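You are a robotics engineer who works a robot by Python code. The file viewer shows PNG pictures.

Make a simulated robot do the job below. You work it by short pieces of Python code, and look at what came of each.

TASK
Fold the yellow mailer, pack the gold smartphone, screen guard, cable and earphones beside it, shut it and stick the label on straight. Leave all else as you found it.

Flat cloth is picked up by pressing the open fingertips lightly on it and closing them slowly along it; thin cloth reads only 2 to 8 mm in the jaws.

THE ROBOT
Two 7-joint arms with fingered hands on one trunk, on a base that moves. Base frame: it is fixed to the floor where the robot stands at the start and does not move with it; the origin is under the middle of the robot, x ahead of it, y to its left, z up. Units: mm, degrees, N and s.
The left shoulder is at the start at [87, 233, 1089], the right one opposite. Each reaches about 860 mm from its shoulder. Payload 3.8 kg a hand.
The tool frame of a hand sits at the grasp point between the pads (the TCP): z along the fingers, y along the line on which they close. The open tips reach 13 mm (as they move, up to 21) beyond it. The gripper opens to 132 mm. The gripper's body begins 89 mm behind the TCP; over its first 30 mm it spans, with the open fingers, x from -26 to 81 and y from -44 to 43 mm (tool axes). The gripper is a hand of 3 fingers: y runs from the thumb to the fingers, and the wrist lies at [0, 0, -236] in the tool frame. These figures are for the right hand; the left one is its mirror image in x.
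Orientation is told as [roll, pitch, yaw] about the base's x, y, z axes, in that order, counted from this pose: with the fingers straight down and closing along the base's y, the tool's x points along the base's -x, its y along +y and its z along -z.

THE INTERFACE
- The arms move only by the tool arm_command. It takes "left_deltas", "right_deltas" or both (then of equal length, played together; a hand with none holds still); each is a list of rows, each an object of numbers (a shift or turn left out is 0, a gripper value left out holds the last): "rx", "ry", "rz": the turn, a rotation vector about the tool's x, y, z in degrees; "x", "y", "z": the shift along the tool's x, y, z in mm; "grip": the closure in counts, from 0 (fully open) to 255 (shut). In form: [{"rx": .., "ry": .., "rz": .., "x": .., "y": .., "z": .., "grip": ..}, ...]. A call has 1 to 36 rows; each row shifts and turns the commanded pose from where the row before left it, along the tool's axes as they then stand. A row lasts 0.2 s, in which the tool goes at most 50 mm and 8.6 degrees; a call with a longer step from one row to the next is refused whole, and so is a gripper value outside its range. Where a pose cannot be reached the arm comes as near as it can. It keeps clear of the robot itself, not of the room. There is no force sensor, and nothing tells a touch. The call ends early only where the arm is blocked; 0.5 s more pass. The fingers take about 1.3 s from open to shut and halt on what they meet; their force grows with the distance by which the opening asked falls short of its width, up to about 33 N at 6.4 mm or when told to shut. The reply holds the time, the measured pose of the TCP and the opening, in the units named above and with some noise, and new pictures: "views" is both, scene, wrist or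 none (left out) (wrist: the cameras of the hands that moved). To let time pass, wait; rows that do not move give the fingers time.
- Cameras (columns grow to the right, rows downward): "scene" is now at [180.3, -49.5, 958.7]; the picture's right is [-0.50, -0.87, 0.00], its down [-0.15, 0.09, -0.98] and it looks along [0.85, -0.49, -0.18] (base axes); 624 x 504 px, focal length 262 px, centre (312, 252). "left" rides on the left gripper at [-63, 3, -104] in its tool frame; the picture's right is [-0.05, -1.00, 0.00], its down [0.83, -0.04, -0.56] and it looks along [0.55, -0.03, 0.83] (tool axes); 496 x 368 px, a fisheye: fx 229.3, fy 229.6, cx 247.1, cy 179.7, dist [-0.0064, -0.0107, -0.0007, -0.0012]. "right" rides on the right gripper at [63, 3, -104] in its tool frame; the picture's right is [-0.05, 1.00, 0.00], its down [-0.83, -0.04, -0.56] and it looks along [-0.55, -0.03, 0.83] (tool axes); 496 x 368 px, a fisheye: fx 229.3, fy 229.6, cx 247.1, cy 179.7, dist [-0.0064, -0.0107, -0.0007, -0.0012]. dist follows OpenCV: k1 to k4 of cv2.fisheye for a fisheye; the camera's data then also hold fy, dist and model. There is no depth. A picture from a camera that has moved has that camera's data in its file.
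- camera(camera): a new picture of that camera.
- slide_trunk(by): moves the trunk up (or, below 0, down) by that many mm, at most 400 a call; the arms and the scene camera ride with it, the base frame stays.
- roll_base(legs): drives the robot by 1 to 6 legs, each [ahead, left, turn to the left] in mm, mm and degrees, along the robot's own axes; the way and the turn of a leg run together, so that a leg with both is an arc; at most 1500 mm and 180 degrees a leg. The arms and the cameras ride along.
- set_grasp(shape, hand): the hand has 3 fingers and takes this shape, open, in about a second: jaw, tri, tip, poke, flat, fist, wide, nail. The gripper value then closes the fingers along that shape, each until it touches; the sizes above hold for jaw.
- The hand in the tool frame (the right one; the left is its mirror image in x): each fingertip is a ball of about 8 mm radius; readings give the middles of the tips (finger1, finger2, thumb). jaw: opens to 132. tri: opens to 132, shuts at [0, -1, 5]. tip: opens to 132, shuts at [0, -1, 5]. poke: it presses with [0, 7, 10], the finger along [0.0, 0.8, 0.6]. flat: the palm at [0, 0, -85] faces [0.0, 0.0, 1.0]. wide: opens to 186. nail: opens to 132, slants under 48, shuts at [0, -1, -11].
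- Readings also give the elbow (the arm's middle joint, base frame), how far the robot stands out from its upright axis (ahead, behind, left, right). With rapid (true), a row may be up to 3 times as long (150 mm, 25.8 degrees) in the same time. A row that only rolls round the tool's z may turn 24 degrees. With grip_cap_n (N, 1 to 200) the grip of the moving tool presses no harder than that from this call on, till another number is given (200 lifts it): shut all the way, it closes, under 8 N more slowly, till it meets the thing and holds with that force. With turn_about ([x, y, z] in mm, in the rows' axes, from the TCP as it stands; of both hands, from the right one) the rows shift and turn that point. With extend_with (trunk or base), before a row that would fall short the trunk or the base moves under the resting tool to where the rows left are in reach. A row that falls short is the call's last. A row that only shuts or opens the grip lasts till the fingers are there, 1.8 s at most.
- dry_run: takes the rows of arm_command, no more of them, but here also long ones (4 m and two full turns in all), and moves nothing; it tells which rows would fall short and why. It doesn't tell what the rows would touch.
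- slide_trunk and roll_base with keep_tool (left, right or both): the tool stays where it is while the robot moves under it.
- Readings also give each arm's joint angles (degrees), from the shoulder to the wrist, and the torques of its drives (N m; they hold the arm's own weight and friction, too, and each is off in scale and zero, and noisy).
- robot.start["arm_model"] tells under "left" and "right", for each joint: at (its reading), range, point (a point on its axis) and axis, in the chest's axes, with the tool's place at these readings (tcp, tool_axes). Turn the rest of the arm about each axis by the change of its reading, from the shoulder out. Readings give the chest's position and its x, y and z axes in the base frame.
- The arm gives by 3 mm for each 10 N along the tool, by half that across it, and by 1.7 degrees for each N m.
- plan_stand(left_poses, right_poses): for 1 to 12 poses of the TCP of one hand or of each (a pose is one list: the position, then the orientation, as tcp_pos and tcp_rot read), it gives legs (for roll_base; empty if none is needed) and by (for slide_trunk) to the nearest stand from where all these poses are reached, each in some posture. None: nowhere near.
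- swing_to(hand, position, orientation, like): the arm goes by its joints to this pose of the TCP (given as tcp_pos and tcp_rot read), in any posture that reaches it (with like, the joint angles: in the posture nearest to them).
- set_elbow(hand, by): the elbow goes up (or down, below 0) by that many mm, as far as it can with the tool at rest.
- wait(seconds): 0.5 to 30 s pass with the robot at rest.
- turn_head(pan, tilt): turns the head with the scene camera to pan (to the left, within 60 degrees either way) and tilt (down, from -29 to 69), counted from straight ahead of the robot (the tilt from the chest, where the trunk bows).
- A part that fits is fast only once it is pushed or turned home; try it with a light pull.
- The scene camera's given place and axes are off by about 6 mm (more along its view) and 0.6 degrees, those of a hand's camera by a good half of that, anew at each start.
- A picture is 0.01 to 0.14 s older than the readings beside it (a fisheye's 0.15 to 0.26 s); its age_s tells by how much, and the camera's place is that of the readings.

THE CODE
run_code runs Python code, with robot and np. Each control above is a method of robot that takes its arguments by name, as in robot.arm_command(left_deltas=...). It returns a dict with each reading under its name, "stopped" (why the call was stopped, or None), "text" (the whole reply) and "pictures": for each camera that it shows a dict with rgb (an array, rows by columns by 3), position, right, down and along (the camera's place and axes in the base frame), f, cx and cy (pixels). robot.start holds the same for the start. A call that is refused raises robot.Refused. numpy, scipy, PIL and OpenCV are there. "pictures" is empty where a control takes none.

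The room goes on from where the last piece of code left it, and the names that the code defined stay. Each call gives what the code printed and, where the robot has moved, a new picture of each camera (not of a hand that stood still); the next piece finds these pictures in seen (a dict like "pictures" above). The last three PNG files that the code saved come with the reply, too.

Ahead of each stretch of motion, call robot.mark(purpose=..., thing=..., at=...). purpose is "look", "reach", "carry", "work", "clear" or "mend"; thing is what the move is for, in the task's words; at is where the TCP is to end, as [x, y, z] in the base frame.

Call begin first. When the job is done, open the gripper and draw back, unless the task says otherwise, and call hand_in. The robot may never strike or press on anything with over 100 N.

Request:
begin()

```text
The code runs in /workdir/runs/start0.
t: 0.0
left_tcp_pos: [440.4, 4.2, 1067.7]
left_tcp_rot: [0.0, -0.1, 0.0]
left_width: 132.0
left_shape: jaw
left_fingertips: [[-11.3, 73.5, 5.4], [12.0, 73.6, 5.3], [0.4, -74.8, 4.5]]
left_joint angles: [135.7, 44.2, -67.5, 92.2, -66.0, 104.1, -6.9]
left_joint torques: [15.63, 4.83, 5.71, -1.88, -0.07, 0.11, -0.05]
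left_elbow: [375.8, 281.0, 1220.5]
right_tcp_pos: [311.3, -393.9, 1001.5]
right_tcp_rot: [0.0, 0.0, 0.0]
right_width: 131.8
right_shape: jaw
right_fingertips: [[11.8, 74.0, 4.5], [-12.0, 74.2, 5.0], [-0.3, -75.1, 4.1]]
right_joint angles: [-15.8, 97.4, 72.1, 124.2, -65.4, 109.2, 131.7]
right_joint torques: [3.01, 7.49, 5.35, -2.6, 0.07, 0.05, 0.04]
right_elbow: [86.2, -559.3, 1127.2]
trunk travel left (down, up): [-375.0, 107.0]
robot x, y, heading: [-0.7, 0.1, -0.2]
stands out: [527.0, 280.0, 347.0, 630.0]
chest position: [41.2, -0.1, 1074.5]
chest axes: [[0.8929, 0.0, -0.4503], [0.0, 1.0, 0.0], [0.4503, 0.0, 0.8929]]
head pan, tilt: [-30.1, 10.3]
at 0 s; pictures: scene, right, left
```

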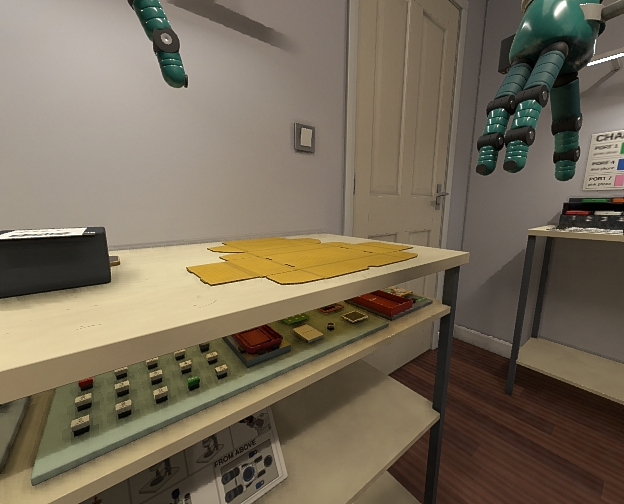

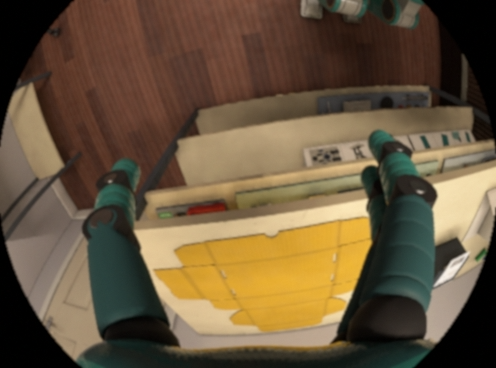

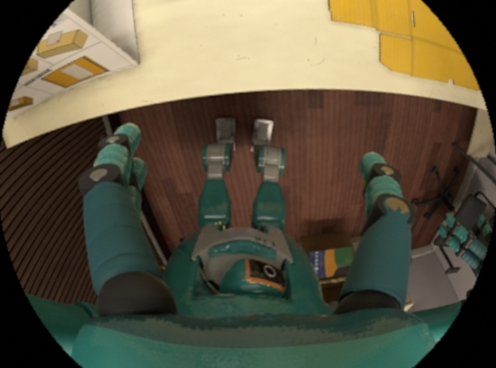

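```python
import json
s=robot.start
for k,v in s.items():
    if k not in('pictures','text'): print(k, v)
for k,p in s['pictures'].items():
    print(k,{a:(b if a!='rgb' else b.shape) for a,b in p.items()})
print([m for m in dir(robot) if not m.startswith('_')])
```

```text
stopped None
t 0.0
left_tcp_pos [440.4, 4.2, 1067.7]
left_tcp_rot [0.0, -0.1, 0.0]
left_width 132.0
left_shape jaw
left_fingertips [[-11.3, 73.5, 5.4], [12.0, 73.6, 5.3], [0.4, -74.8, 4.5]]
left_joint angles [135.7, 44.2, -67.5, 92.2, -66.0, 104.1, -6.9]
left_joint torques [15.63, 4.83, 5.71, -1.88, -0.07, 0.11, -0.05]
left_elbow [375.8, 281.0, 1220.5]
right_tcp_pos [311.3, -393.9, 1001.5]
right_tcp_rot [0.0, 0.0, 0.0]
right_width 131.8
right_shape jaw
right_fingertips [[11.8, 74.0, 4.5], [-12.0, 74.2, 5.0], [-0.3, -75.1, 4.1]]
right_joint angles [-15.8, 97.4, 72.1, 124.2, -65.4, 109.2, 131.7]
right_joint torques [3.01, 7.49, 5.35, -2.6, 0.07, 0.05, 0.04]
right_elbow [86.2, -559.3, 1127.2]
trunk travel left (down, up) [-375.0, 107.0]
robot x, y, heading [-0.7, 0.1, -0.2]
stands out [527.0, 280.0, 347.0, 630.0]
chest position [41.2, -0.1, 1074.5]
chest axes [[0.8929, 0.0, -0.4503], [0.0, 1.0, 0.0], [0.4503, 0.0, 0.8929]]
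head pan, tilt [-30.1, 10.3]
arm_model {'left': {'at': [135.73, 44.25, -67.45, 92.21, -66.03, 104.13, -6.9], 'range': [[-66.0, 170.0], [-23.0, 147.0], [-147.0, 147.0], [2.0, 144.0], [-164.0, 164.0], [-115.0, 115.0], [-172.0, 172.0]], 'point': [[20.0, 173.9, 0.0], [34.2, 232.6, 33.4], [94.4, 256.4, 105.4], [235.2, 283.7, 282.1], [253.1, 198.2, 330.2], [252.0, 3.5, 385.1], [276.8, 3.4, 336.0]], 'axis': [[0.0, -0.9553, -0.2955], [-0.7161, -0.2063, 0.6668], [-0.6216, -0.2462, -0.7437], [0.7831, -0.1726, -0.5974], [0.0053, 0.9625, -0.2712], [0.8864, 0.1211, 0.4469], [-0.4502, 0.0005, 0.8929]], 'slides': [False, False, False, False, False, False, False], 'tcp': [358.4, 3.3, 174.1], 'tool_axes': [[-0.8929, -0.0009, -0.4502], [-0.0006, 1.0, -0.0008], [0.4502, -0.0005, -0.8929]]}, 'right': {'at': [-15.81, 97.36, 72.11, 124.23, -65.42, 109.19, 131.7], 'range': [[-66.0, 170.0], [-23.0, 147.0], [-147.0, 147.0], [2.0, 144.0], [-164.0, 164.0], [-115.0, 115.0], [-172.0, 172.0]], 'point': [[20.0, -173.9, 0.0], [14.4, -242.7, 0.7], [9.9, -338.4, 13.7], [15.8, -559.3, 68.6], [69.7, -522.2, 143.8], [167.2, -395.0, 267.4], [191.9, -395.0, 218.3]], 'axis': [[0.0, -0.9553, 0.2955], [-0.9622, 0.0805, 0.2603], [-0.0465, -0.9899, 0.1343], [-0.8332, 0.1126, 0.5414], [0.4818, 0.6285, 0.6106], [-0.5935, 0.7467, -0.3004], [0.4506, -0.001, -0.8927]], 'slides': [False, False, False, False, False, False, False], 'tcp': [273.7, -395.2, 56.4], 'tool_axes': [[-0.8927, 0.0002, -0.4506], [0.0006, 1.0, -0.0008], [0.4506, -0.001, -0.8927]]}}
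scene {'position': array([180.3, -49.5, 958.7]), 'right': array([-0.5011, -0.8654,  0.    ]), 'down': array([-0.1548,  0.0896, -0.9839]), 'along': array([ 0.8514, -0.493 , -0.1789]), 'f': 261.9, 'cx': 312.0, 'cy': 252.0, 'age_s': 0.082, 'rgb': (504, 624, 3)}
right {'position': array([ 244.7, -391.2, 1105.3]), 'right': array([ 0.0534,  0.9985, -0.0013]), 'down': array([ 0.8302, -0.0437,  0.5558]), 'along': array([ 0.5549, -0.0308, -0.8313]), 'f': 229.3, 'cx': 247.1, 'cy': 179.7, 'fy': 229.6, 'dist': array([-0.0064, -0.0107, -0.0007, -0.0012]), 'model': 'fisheye', 'age_s': 0.187, 'rgb': (368, 496, 3)}
left {'position': array([ 502.6,    8.5, 1171.2]), 'right': array([ 5.330e-02, -9.986e-01, -7.000e-04]), 'down': array([-0.8303, -0.0448,  0.5555]), 'along': array([-0.5548, -0.029 , -0.8315]), 'f': 229.3, 'cx': 247.1, 'cy': 179.7, 'fy': 229.6, 'dist': array([-0.0064, -0.0107, -0.0007, -0.0012]), 'model': 'fisheye', 'age_s': 0.246, 'rgb': (368, 496, 3)}
['Refused', 'start']
at 0 s; pictures: none, as the robot has not moved
```

```python
from PIL import Image
import cv2
def save(p,name,scale=2,box=None):
    im=Image.fromarray(np.asarray(p['rgb']).astype('uint8'))
    if box: im=im.crop(box)
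    im=im.resize((int(im.width*scale),int(im.height*scale)),Image.LANCZOS); im.save(name)
P={}
P['s0']=robot.start['pictures']['scene'];P['r0']=robot.start['pictures']['right'];P['l0']=robot.start['pictures']['left']
robot.mark(purpose='look',thing='table with mailer and items',at=[440,4,1068])
r=robot.turn_head(pan=20,tilt=15)
P['s1']=r['pictures']['scene']; save(P['s1'],'a.png')
print(r['text'])
```

```text
t: 1.6
left_tcp_pos: [440.4, 4.1, 1067.7]
left_tcp_rot: [0.0, -0.1, 0.0]
left_width: 132.0
left_shape: jaw
left_fingertips: [[-11.3, 73.5, 5.4], [12.0, 73.6, 5.3], [0.4, -74.8, 4.5]]
left_joint angles: [135.7, 44.2, -67.5, 92.2, -66.0, 104.1, -6.9]
left_joint torques: [15.26, 5.11, 5.95, -1.6, -0.12, 0.16, -0.02]
left_elbow: [375.8, 281.0, 1220.5]
right_tcp_pos: [311.3, -393.9, 1001.5]
right_tcp_rot: [0.0, 0.0, 0.0]
right_width: 131.8
right_shape: jaw
right_fingertips: [[11.8, 74.0, 4.5], [-12.0, 74.2, 5.0], [-0.3, -75.1, 4.1]]
right_joint angles: [-15.8, 97.4, 72.1, 124.2, -65.4, 109.2, 131.7]
right_joint torques: [2.99, 7.75, 5.11, -2.83, 0.07, 0.07, 0.04]
right_elbow: [86.2, -559.3, 1127.2]
trunk travel left (down, up): [-375.0, 107.0]
robot x, y, heading: [-0.7, 0.1, -0.2]
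stands out: [527.0, 280.0, 347.0, 630.0]
chest position: [41.2, -0.1, 1074.5]
chest axes: [[0.8929, 0.0, -0.4503], [0.0, 1.0, 0.0], [0.4503, 0.0, 0.8929]]
head pan, tilt: [20.0, 15.1]
at 2 s; pictures: scene, a.png
```

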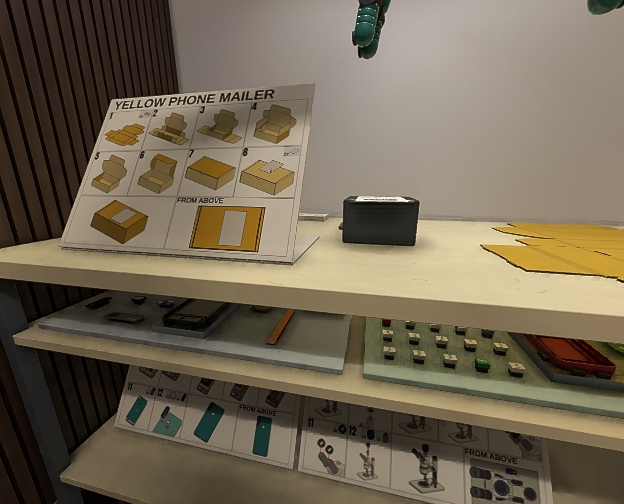

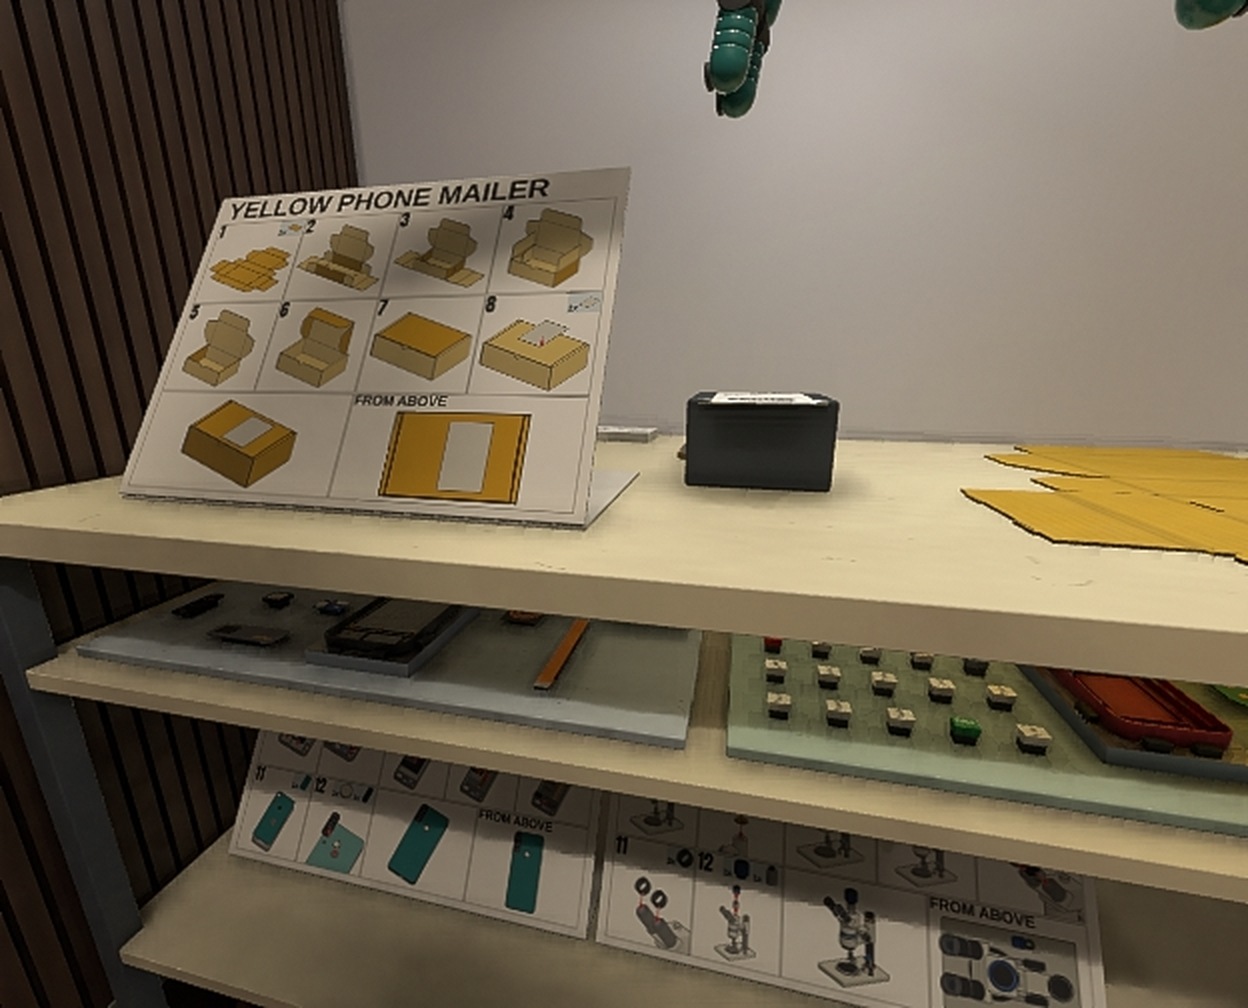

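```python
def avg(cam,n=6):
    ps=[robot.camera(camera=cam)['pictures'][cam] for _ in range(n)]
    p=dict(ps[-1]); p['rgb']=np.mean([q['rgb'].astype(float) for q in ps],0).round().astype('uint8')
    for k in('position','right','down','along'): p[k]=np.mean([q[k] for q in ps],0)
    return p
P['s1']=avg('scene')
save(P['s1'],'a.png',6,(90,80,320,200))
save(P['s1'],'b.png',6,(55,180,320,270))
save(P['r0'],'c.png',4,(130,150,496,368))
```

```text
at 2 s; pictures: a.png, b.png, c.png
```

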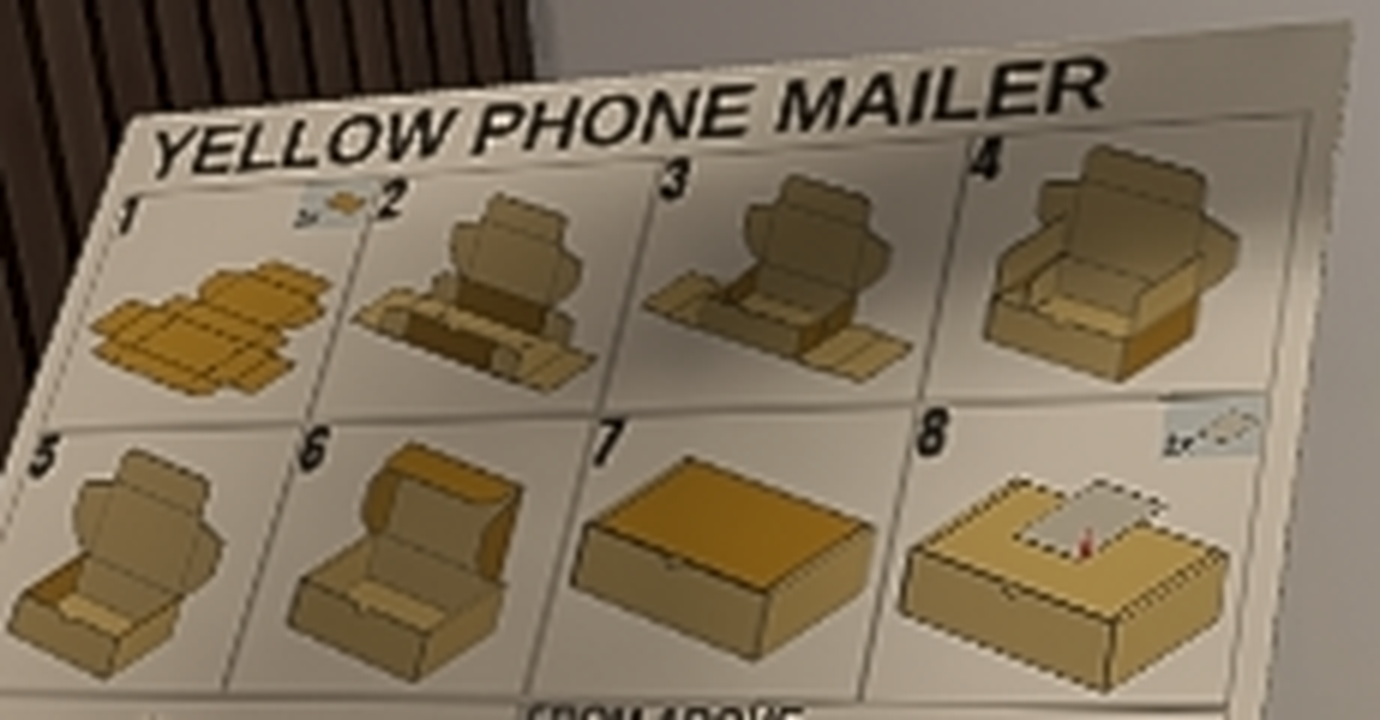

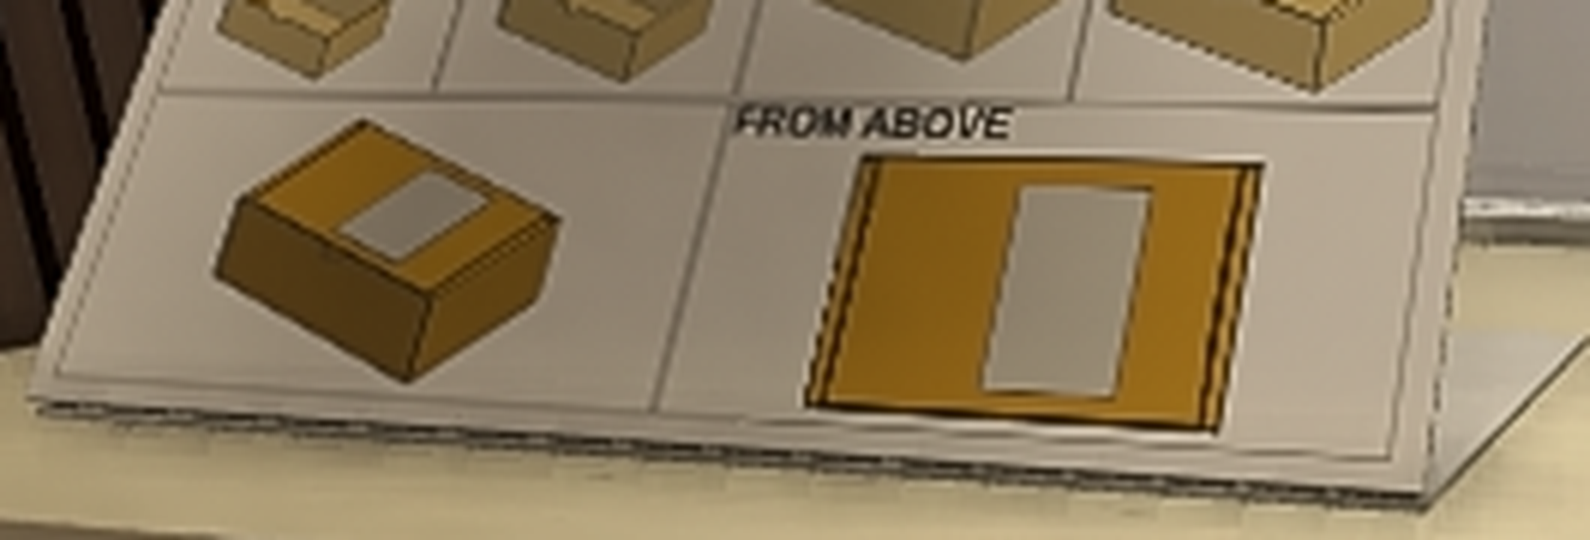

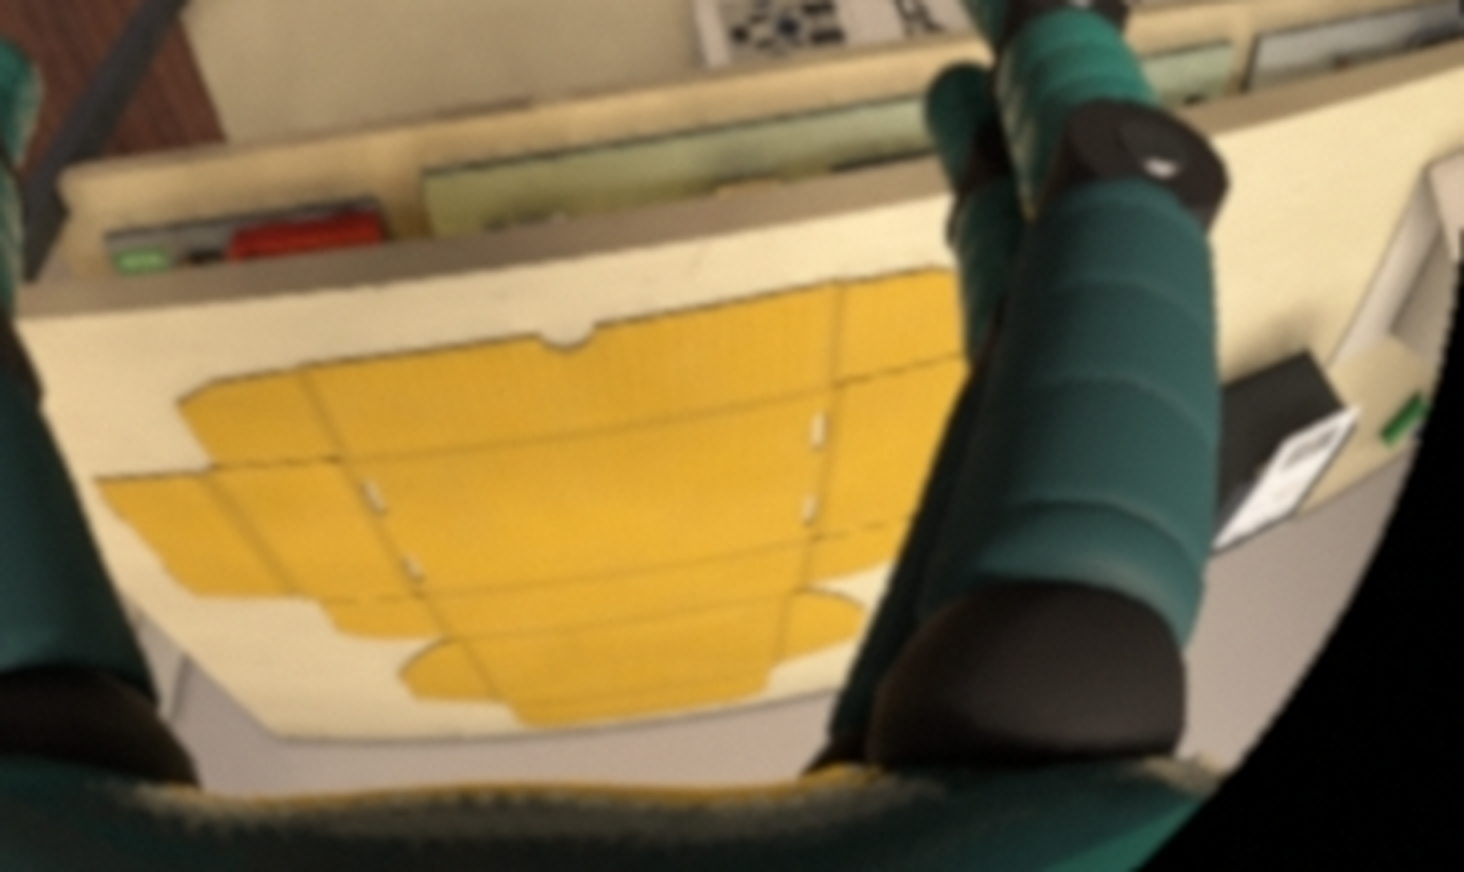

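```python
from scipy.spatial.transform import Rotation as Rot
from scipy.optimize import least_squares
np.set_printoptions(precision=1,suppress=True,linewidth=160)
def ray(p,u,v):
    if p.get('model')=='fisheye':
        x=(u-p['cx'])/p['f']; y=(v-p['cy'])/p['fy']; td=np.hypot(x,y); k=p['dist']; t=td
        for _ in range(20):
            t=t-(t*(1+k[0]*t**2+k[1]*t**4+k[2]*t**6+k[3]*t**8)-td)/(1+3*k[0]*t**2+5*k[1]*t**4+7*k[2]*t**6+9*k[3]*t**8)
        s=np.sin(t)/max(td,1e-9); d=np.array([x*s,y*s,np.cos(t)])
    else:
        d=np.array([(u-p['cx'])/p['f'],(v-p['cy'])/p['f'],1.])
    w=d[0]*np.array(p['right'])+d[1]*np.array(p['down'])+d[2]*np.array(p['along'])
    return np.array(p['position'],float),w/np.linalg.norm(w)
def proj(p,X):
    X=np.asarray(X,float); d=X-np.array(p['position'])
    x=d@np.array(p['right']);y=d@np.array(p['down']);z=d@np.array(p['along'])
    if p.get('model')=='fisheye':
        r=np.hypot(x,y); t=np.arctan2(r,z);k=p['dist']
        td=t*(1+k[0]*t**2+k[1]*t**4+k[2]*t**6+k[3]*t**8); s=td/np.maximum(r,1e-9)
        return np.stack([p['cx']+p['f']*x*s,p['cy']+p['fy']*y*s],-1)
    z=np.where(z>1,z,np.nan)
    return np.stack([p['cx']+p['f']*x/z,p['cy']+p['f']*y/z],-1)
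def onz(p,u,v,z):
    o,d=ray(p,u,v); return o+d*(z-o[2])/d[2]
def tri(*obs):
    A=np.zeros((3,3));b=np.zeros(3);rs=[]
    for p,u,v in obs:
        o,d=ray(p,u,v);M=np.eye(3)-np.outer(d,d);A+=M;b+=M@o;rs.append((o,M))
    X=np.linalg.solve(A,b); return X,[round(float(np.linalg.norm(M@(X-o))),1) for o,M in rs]
def ortho(p,z,x0,x1,y0,y1,s=2,name=None,grid=50):
    # picture: up = +x, left = +y
    xs=np.arange(x1,x0,-1/s);ys=np.arange(y1,y0,-1/s)
    X,Y=np.meshgrid(xs,ys,indexing='ij')
    uv=proj(p,np.stack([X,Y,np.full_like(X,z)],-1)); uv=np.nan_to_num(uv,nan=-10).astype('float32')
    im=cv2.remap(np.ascontiguousarray(p['rgb']).astype('uint8'),uv[...,0],uv[...,1],cv2.INTER_CUBIC)
    if grid:
        for x in np.arange(np.ceil(x0/grid)*grid,x1,grid):
            for y in np.arange(np.ceil(y0/grid)*grid,y1,grid):
                cv2.drawMarker(im,(int(round((y1-y)*s)),int(round((x1-x)*s))),(0,0,255),cv2.MARKER_CROSS,7,1)
            cv2.putText(im,str(int(x)),(2,int((x1-x)*s)),0,0.45,(255,0,0),1)
        for y in np.arange(np.ceil(y0/grid)*grid,y1,grid):
            cv2.putText(im,str(int(y)),(int((y1-y)*s),12),0,0.45,(255,0,0),1)
    if name: Image.fromarray(im).save(name)
    return im
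save(P['s0'],'a.png',5,(170,220,480,310))
P['r0']=avg('right');P['l0']=avg('left')
save(P['l0'],'b.png',4,(250,0,496,150))
# table corner near-right
print(tri((P['s0'],469,252.5),(P['r0'],134,229.5)))
print(tri((P['s0'],320,233),(P['r0'],199,334)))
```

```text
(array([ 484.1, -593.3,  865.3]), [8.1, 8.1])
(array([1090.8, -614.3,  843.7]), [0.6, 0.6])
at 2 s; pictures: a.png, b.png
```

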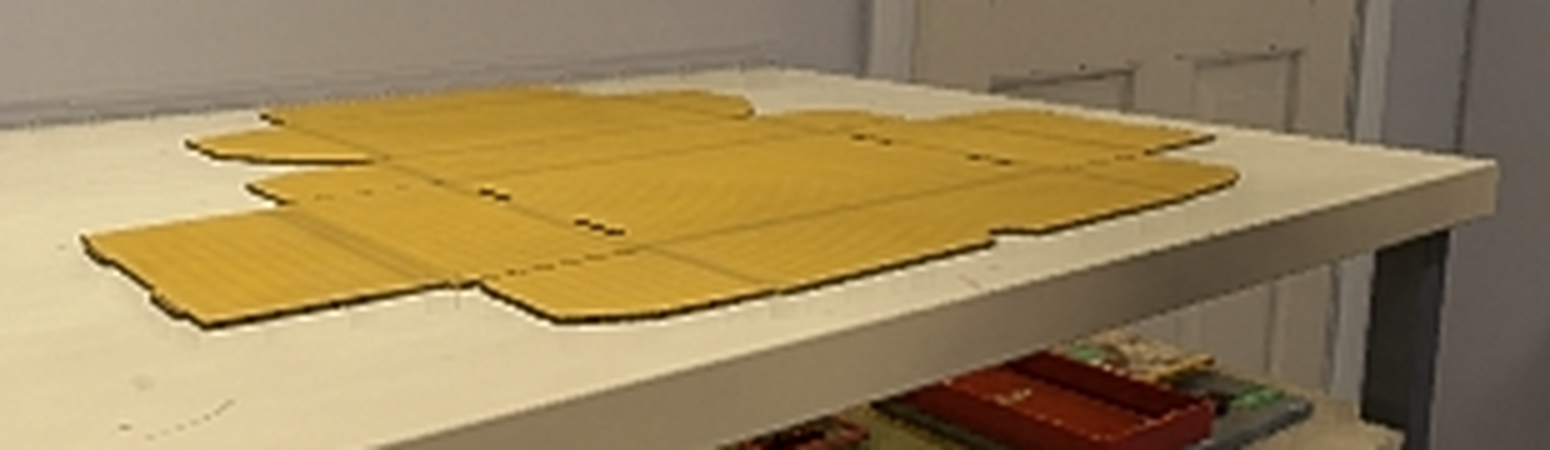

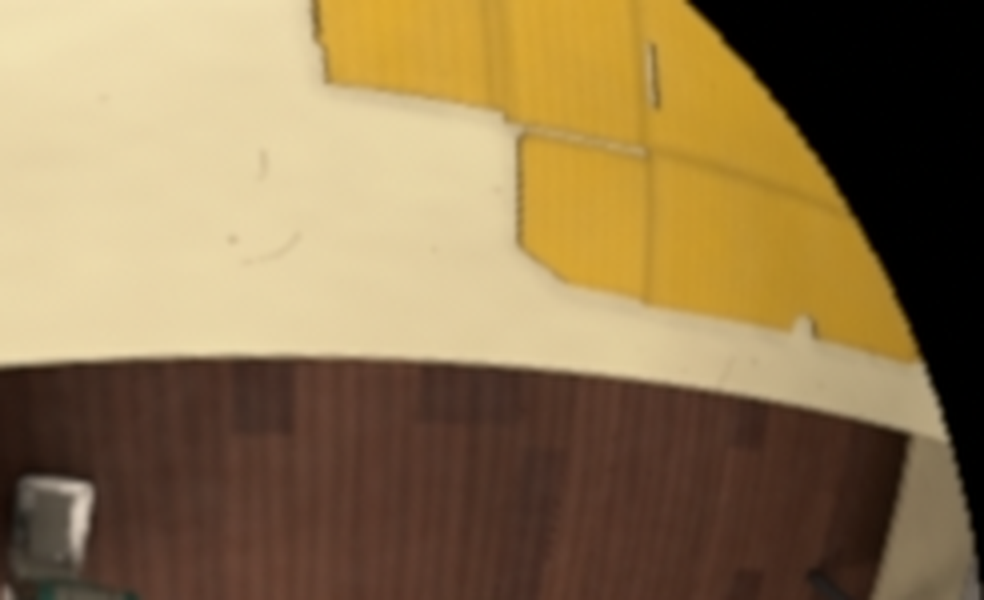

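```python
S=lambda u,v:(P['s0'],170+u/5-0.4,220+v/5-0.4)
L=lambda u,v:(P['l0'],250+u/4-0.375,v/4-0.375)
Rr=lambda u,v:(P['r0'],130+u/4-0.375,150+v/4-0.375)
print(tri(S(205,322),L(327,82)))
print(tri(S(648,246),L(649,153),Rr(835,383)))
print(tri(S(775,288),L(646,303),Rr(838,283)))
print(tri(S(1213,135),Rr(97,480)))
print(tri(S(1040,231),Rr(535,336),L(817,337)))
print(tri(S(1237,173),Rr(180,403)))
ortho(P['r0'],855,400,1150,-700,300,1.3,'a.png');ortho(P['s0'],855,400,1150,-700,300,1.3,'b.png');ortho(P['l0'],855,400,1150,-700,300,1.3,'c.png');
```

```text
(array([ 554.8, -103.2,  849.6]), [0.1, 0.1])
(array([ 566.5, -244.6,  852.4]), [3.2, 2.5, 2.9])
(array([ 503.5, -256.4,  850.7]), [2.0, 2.2, 2.2])
(array([ 631.8, -610.9,  851.4]), [1.0, 1.0])
(array([ 522.8, -381.4,  848.8]), [3.3, 1.7, 2.3])
(array([ 563.3, -542.8,  849.4]), [1.3, 1.3])
at 2 s; pictures: a.png, b.png, c.png
```

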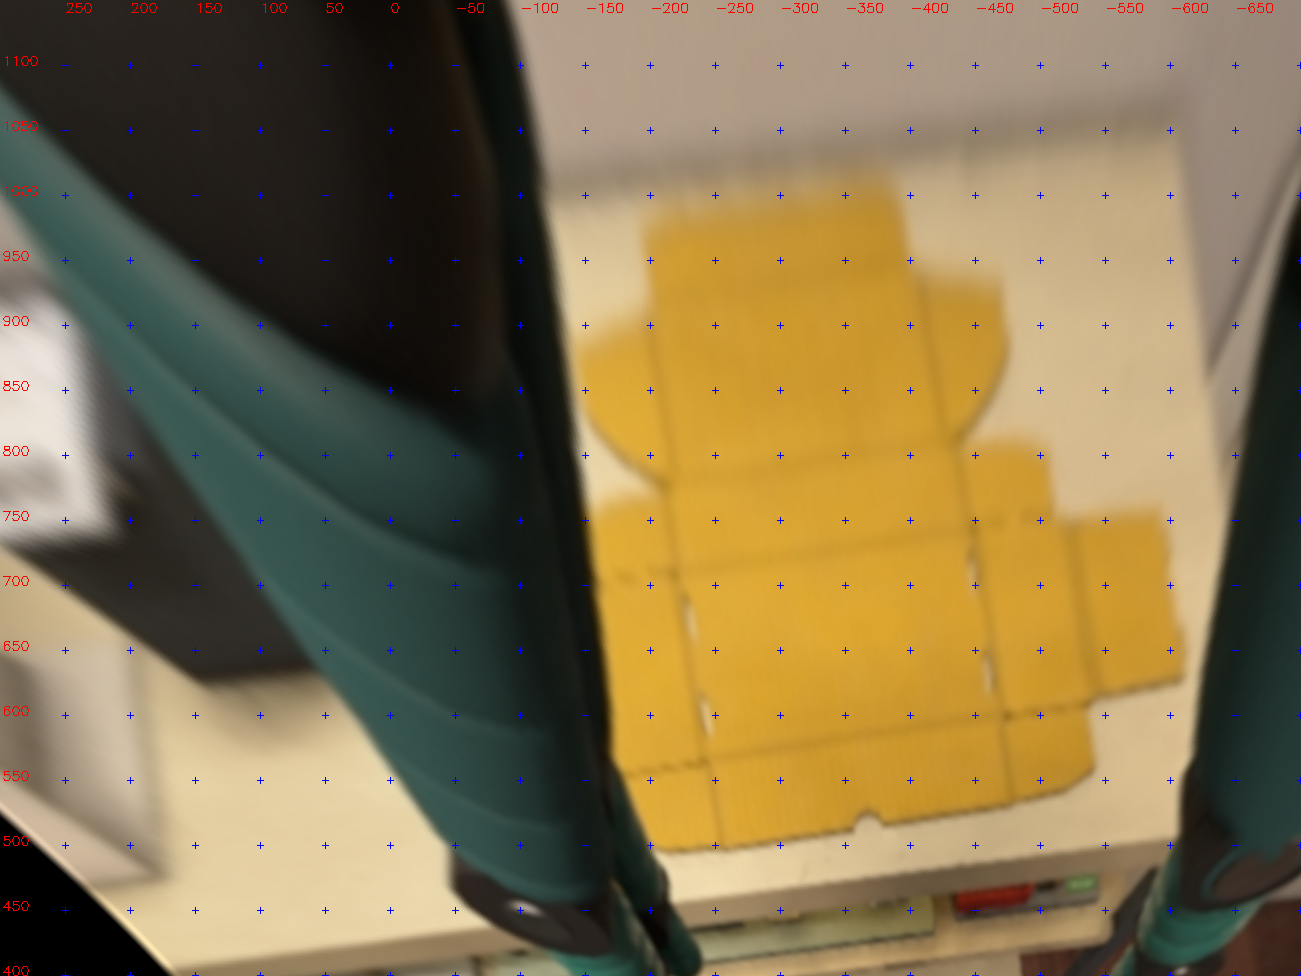

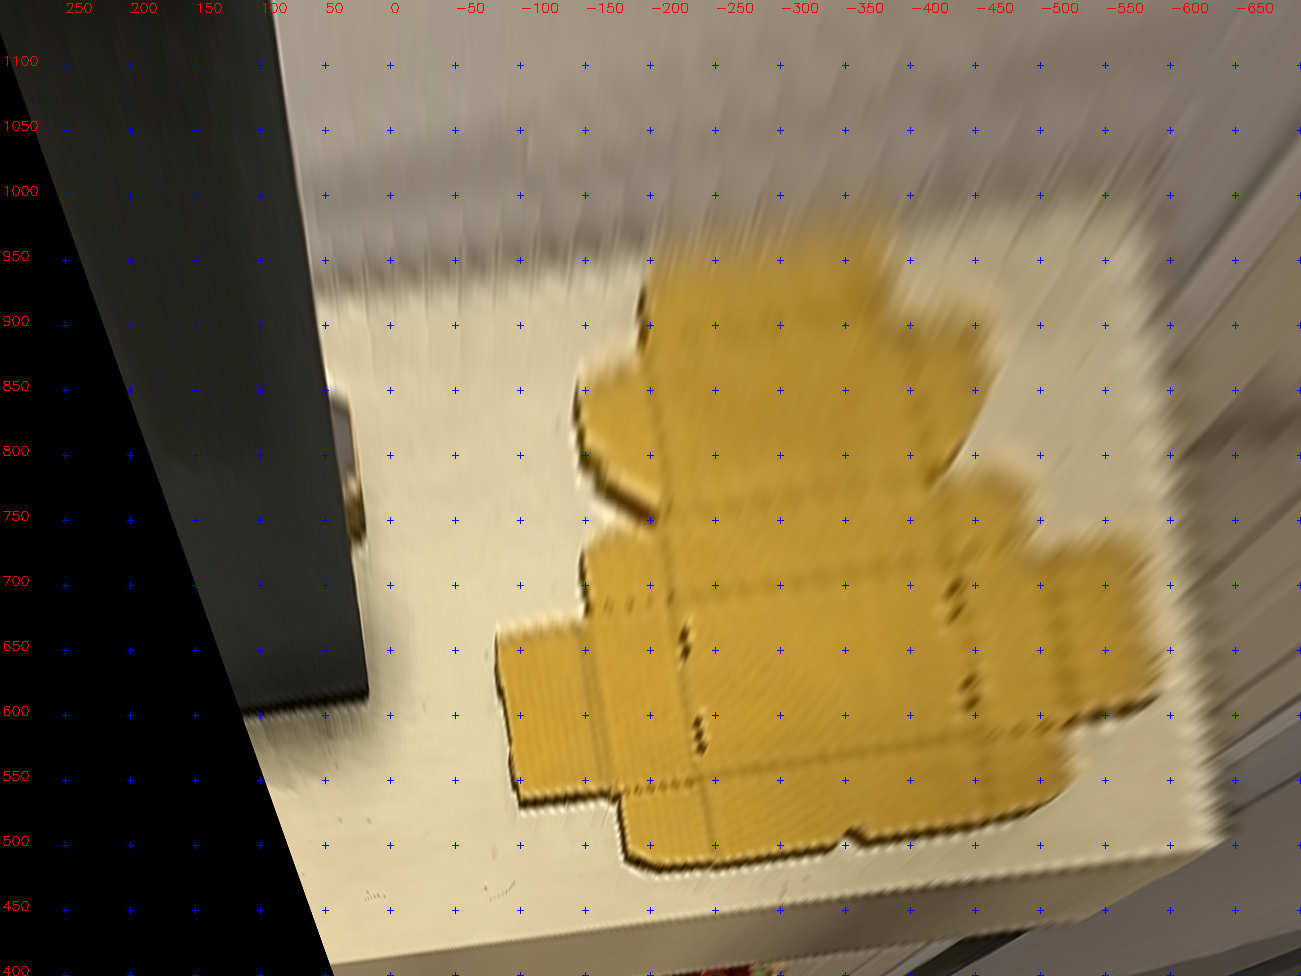

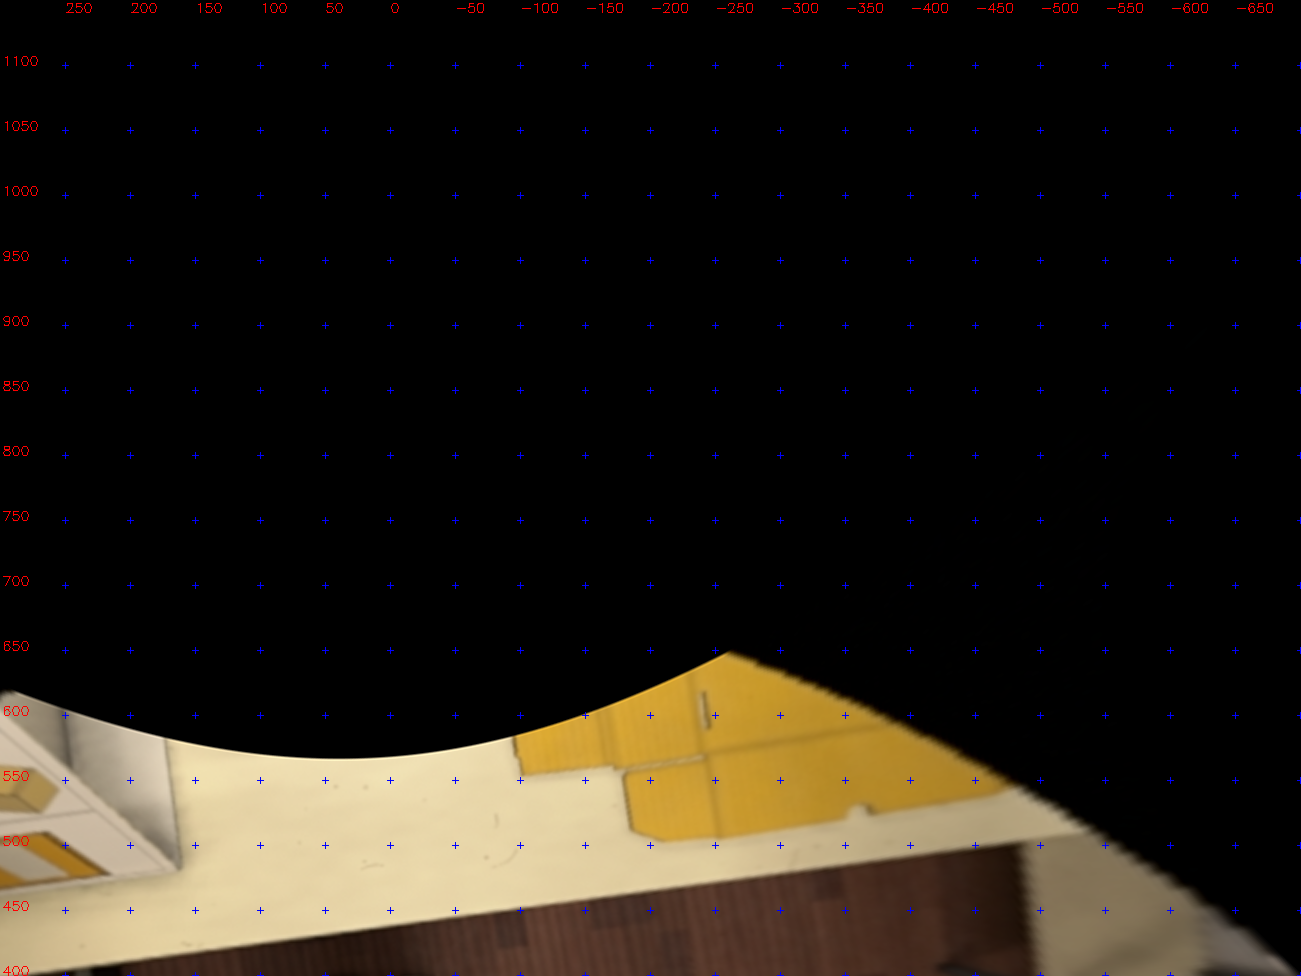

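```python
robot.mark(purpose='look',thing='items beside the mailer',at=[440,4,1175])
r=robot.slide_trunk(by=107)
print(r['text'])
P['s2']=avg('scene'); print(P['s2']['position'],P['s2']['along'])
save(P['s2'],'a.png',2)
```

```text
t: 3.5
left_tcp_pos: [441.0, 4.0, 1170.5]
left_tcp_rot: [-0.2, 0.3, 0.1]
left_width: 132.0
left_shape: jaw
left_fingertips: [[-11.3, 73.5, 5.4], [12.0, 73.6, 5.3], [0.4, -74.8, 4.5]]
left_joint angles: [111.9, 34.6, -63.6, 78.4, -73.5, 106.4, -17.8]
left_joint torques: [16.11, 6.58, 5.66, -1.09, -0.05, 0.24, -0.06]
left_elbow: [325.9, 265.3, 1314.0]
right_tcp_pos: [313.2, -395.4, 1105.1]
right_tcp_rot: [0.0, 0.3, 0.0]
right_width: 131.8
right_shape: jaw
right_fingertips: [[11.8, 74.0, 4.5], [-12.0, 74.2, 5.0], [-0.3, -75.1, 4.1]]
right_joint angles: [-3.8, 114.4, 25.6, 115.2, -62.1, 91.8, 122.3]
right_joint torques: [6.13, 10.08, 5.74, -3.1, 0.0, 0.08, 0.09]
right_elbow: [47.8, -532.6, 1320.7]
trunk travel left (down, up): [-482.0, 0.0]
robot x, y, heading: [-0.7, 0.2, -0.2]
stands out: [529.0, 280.0, 333.0, 610.0]
chest position: [-15.7, 0.4, 1184.4]
chest axes: [[0.9928, 0.0001, -0.1199], [-0.0001, 1.0, 0.0], [0.1199, 0.0, 0.9928]]
head pan, tilt: [20.0, 15.1]
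[ 202.4   34.  1091.4] [ 0.9  0.3 -0.3]
at 3 s; pictures: scene, right, left, a.png
```

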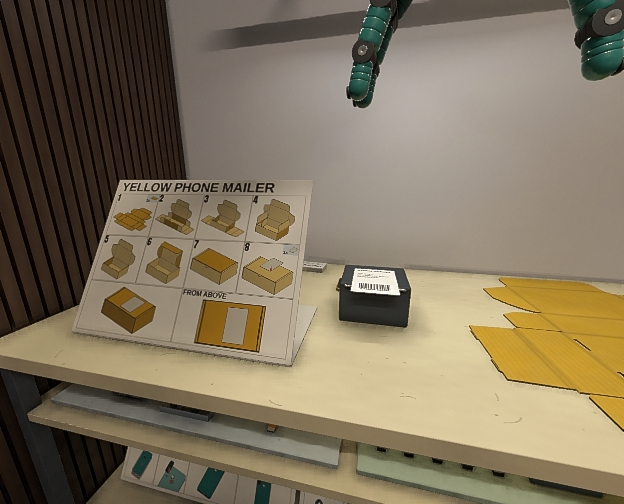

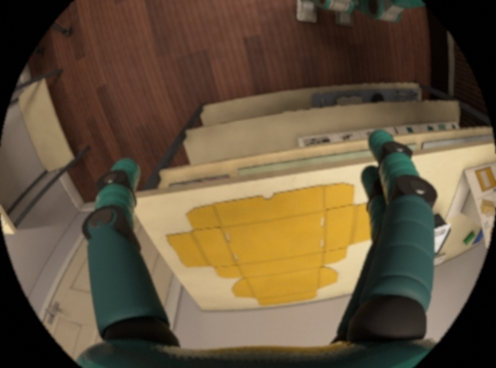

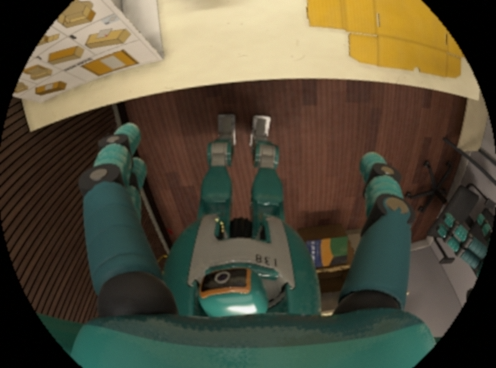

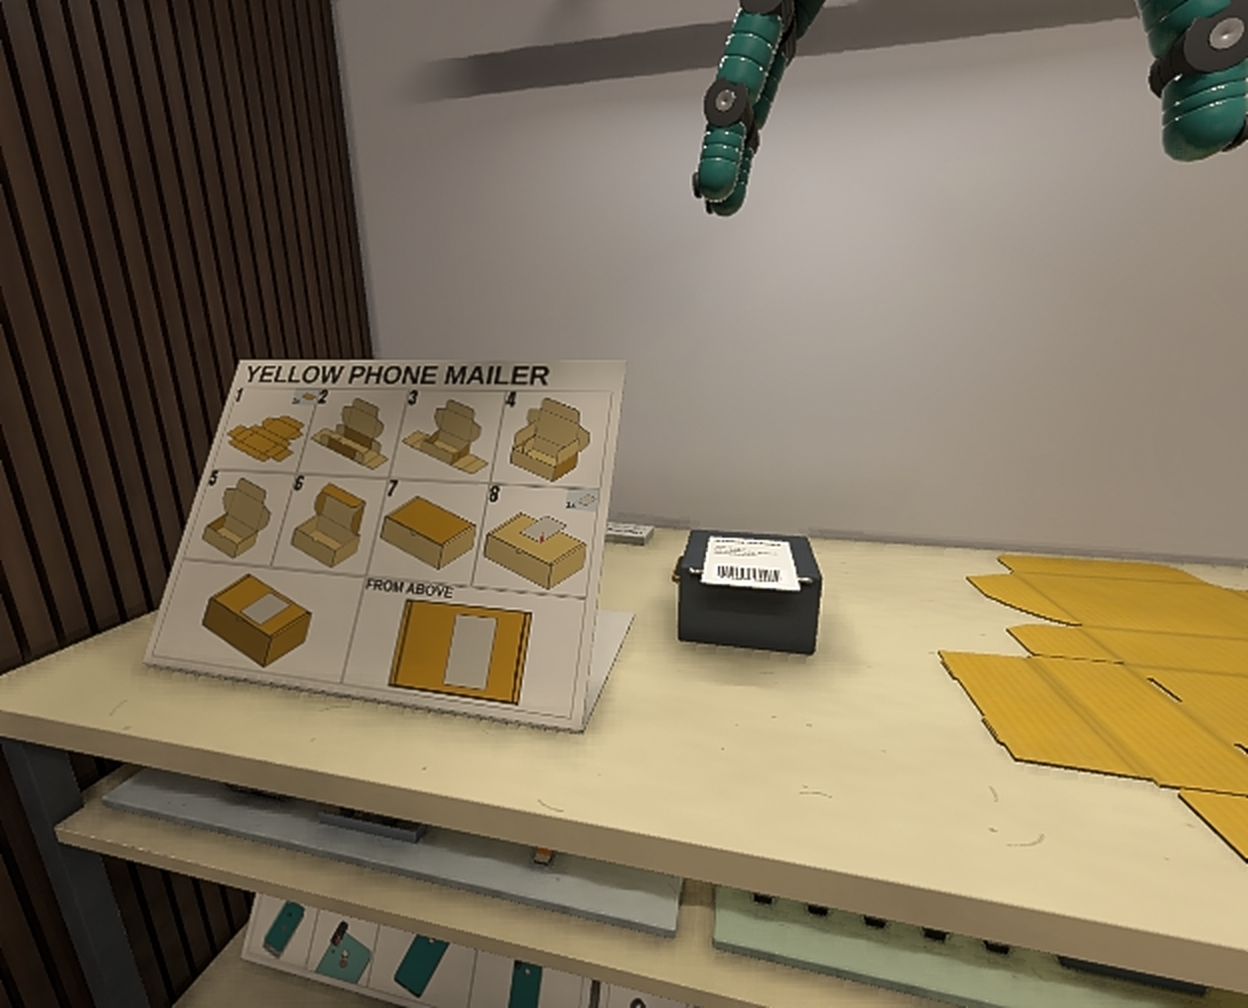

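```python
P['r2']=avg('right');P['l2']=avg('left')
save(P['r2'],'a.png',8,(400,150,496,290))
ortho(P['r2'],850,450,1080,-680,-50,1.6,'b.png')
ortho(P['s2'],850,400,1080,-400,400,1.5,'c.png');
```

```text
at 3 s; pictures: a.png, b.png, c.png
```

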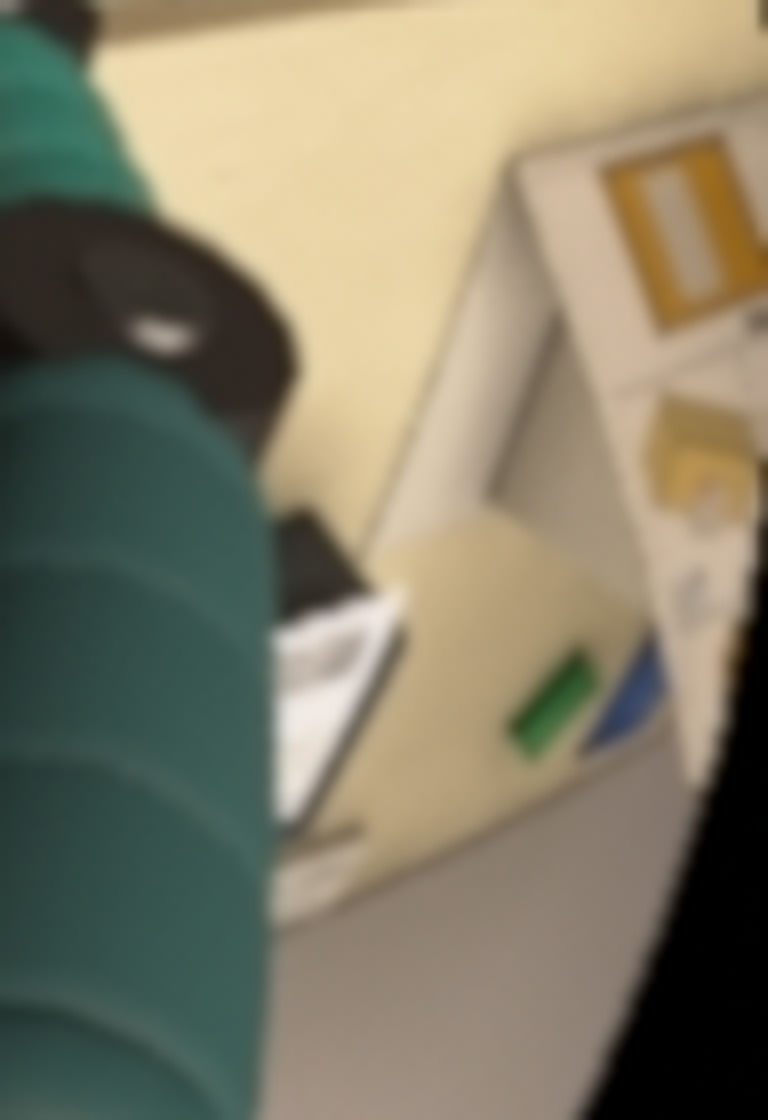

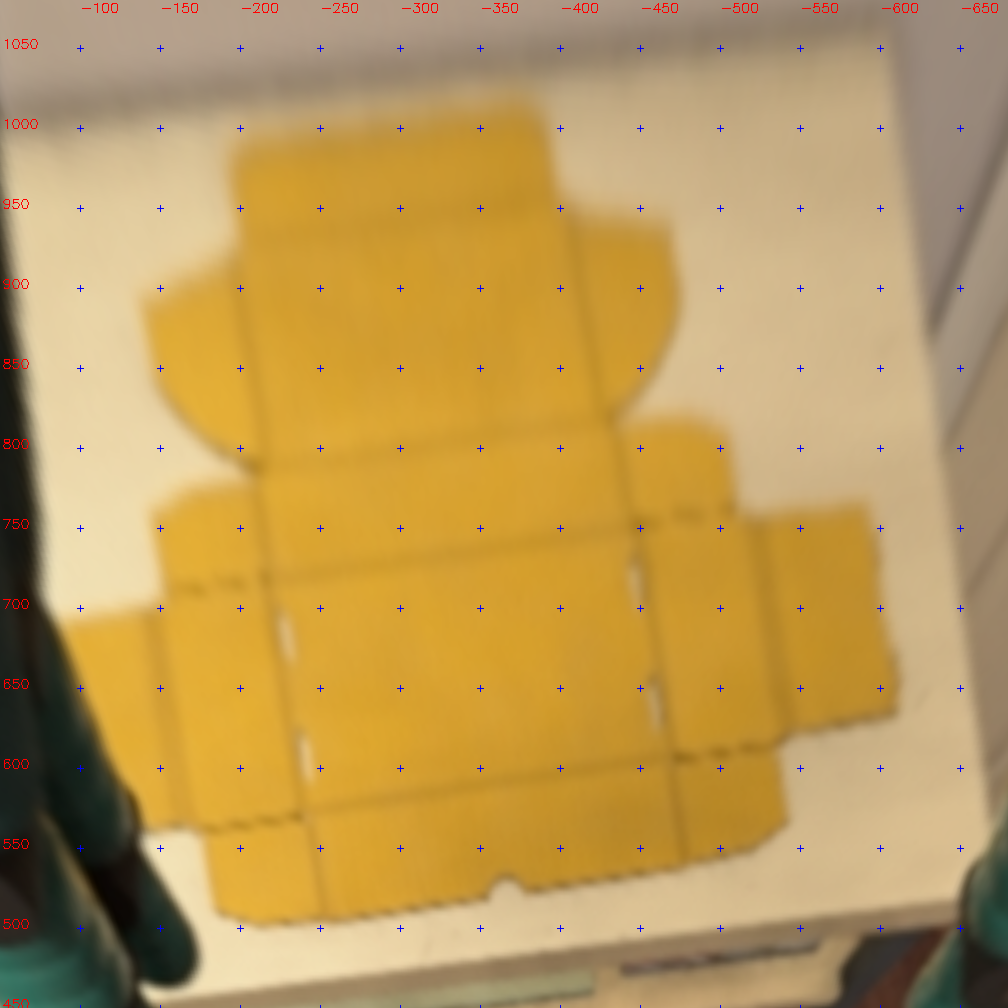

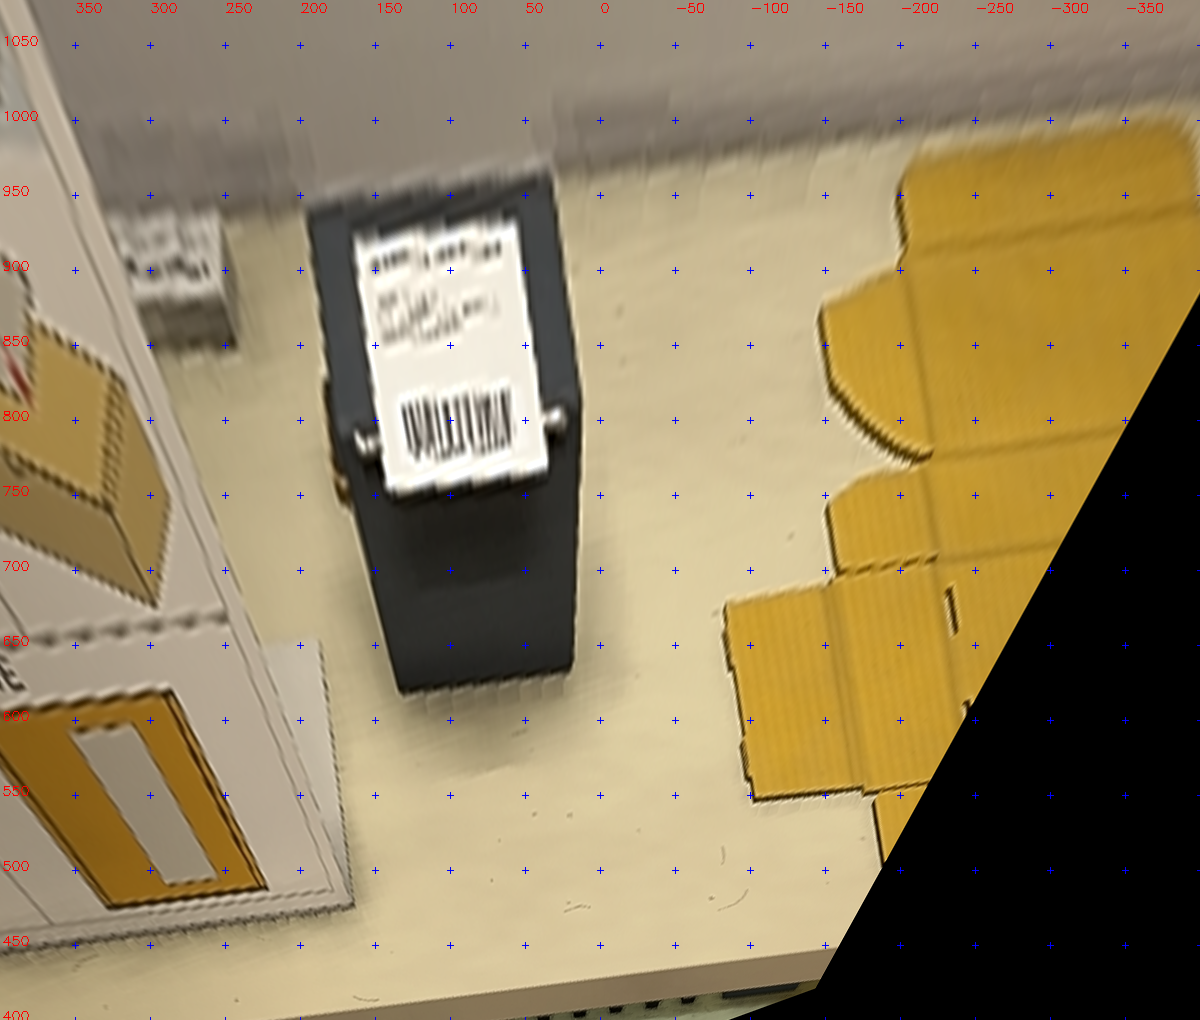

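```python
print('other table leg',onz(P['s0'],508,394,0))
print('feet',onz(P['l2'],227,115,40),onz(P['l2'],261,116,40), tri((P['l2'],261,116),(P['r2'],303,2)))
print('box on floor',onz(P['l2'],330,240,200),'chair',onz(P['l2'],440,195,50))
ortho(P['r2'],0,-300,1200,-1800,600,0.5,'a.png',grid=200)
ortho(P['l2'],0,-1500,600,-1800,900,0.45,'b.png',grid=200)
save(P['l2'],'c.png',4,(130,90,400,330))
```

```text
other table leg [  708.5 -1519.2     0. ]
feet [102.   95.3  40. ] [105.5 -95.5  40. ] (array([ 21.6, -93.9, -92.7]), [41.5, 41.5])
box on floor [-735.2 -687.3  200. ] chair [ -401.9 -1857.2    50. ]
at 3 s; pictures: a.png, b.png, c.png
```

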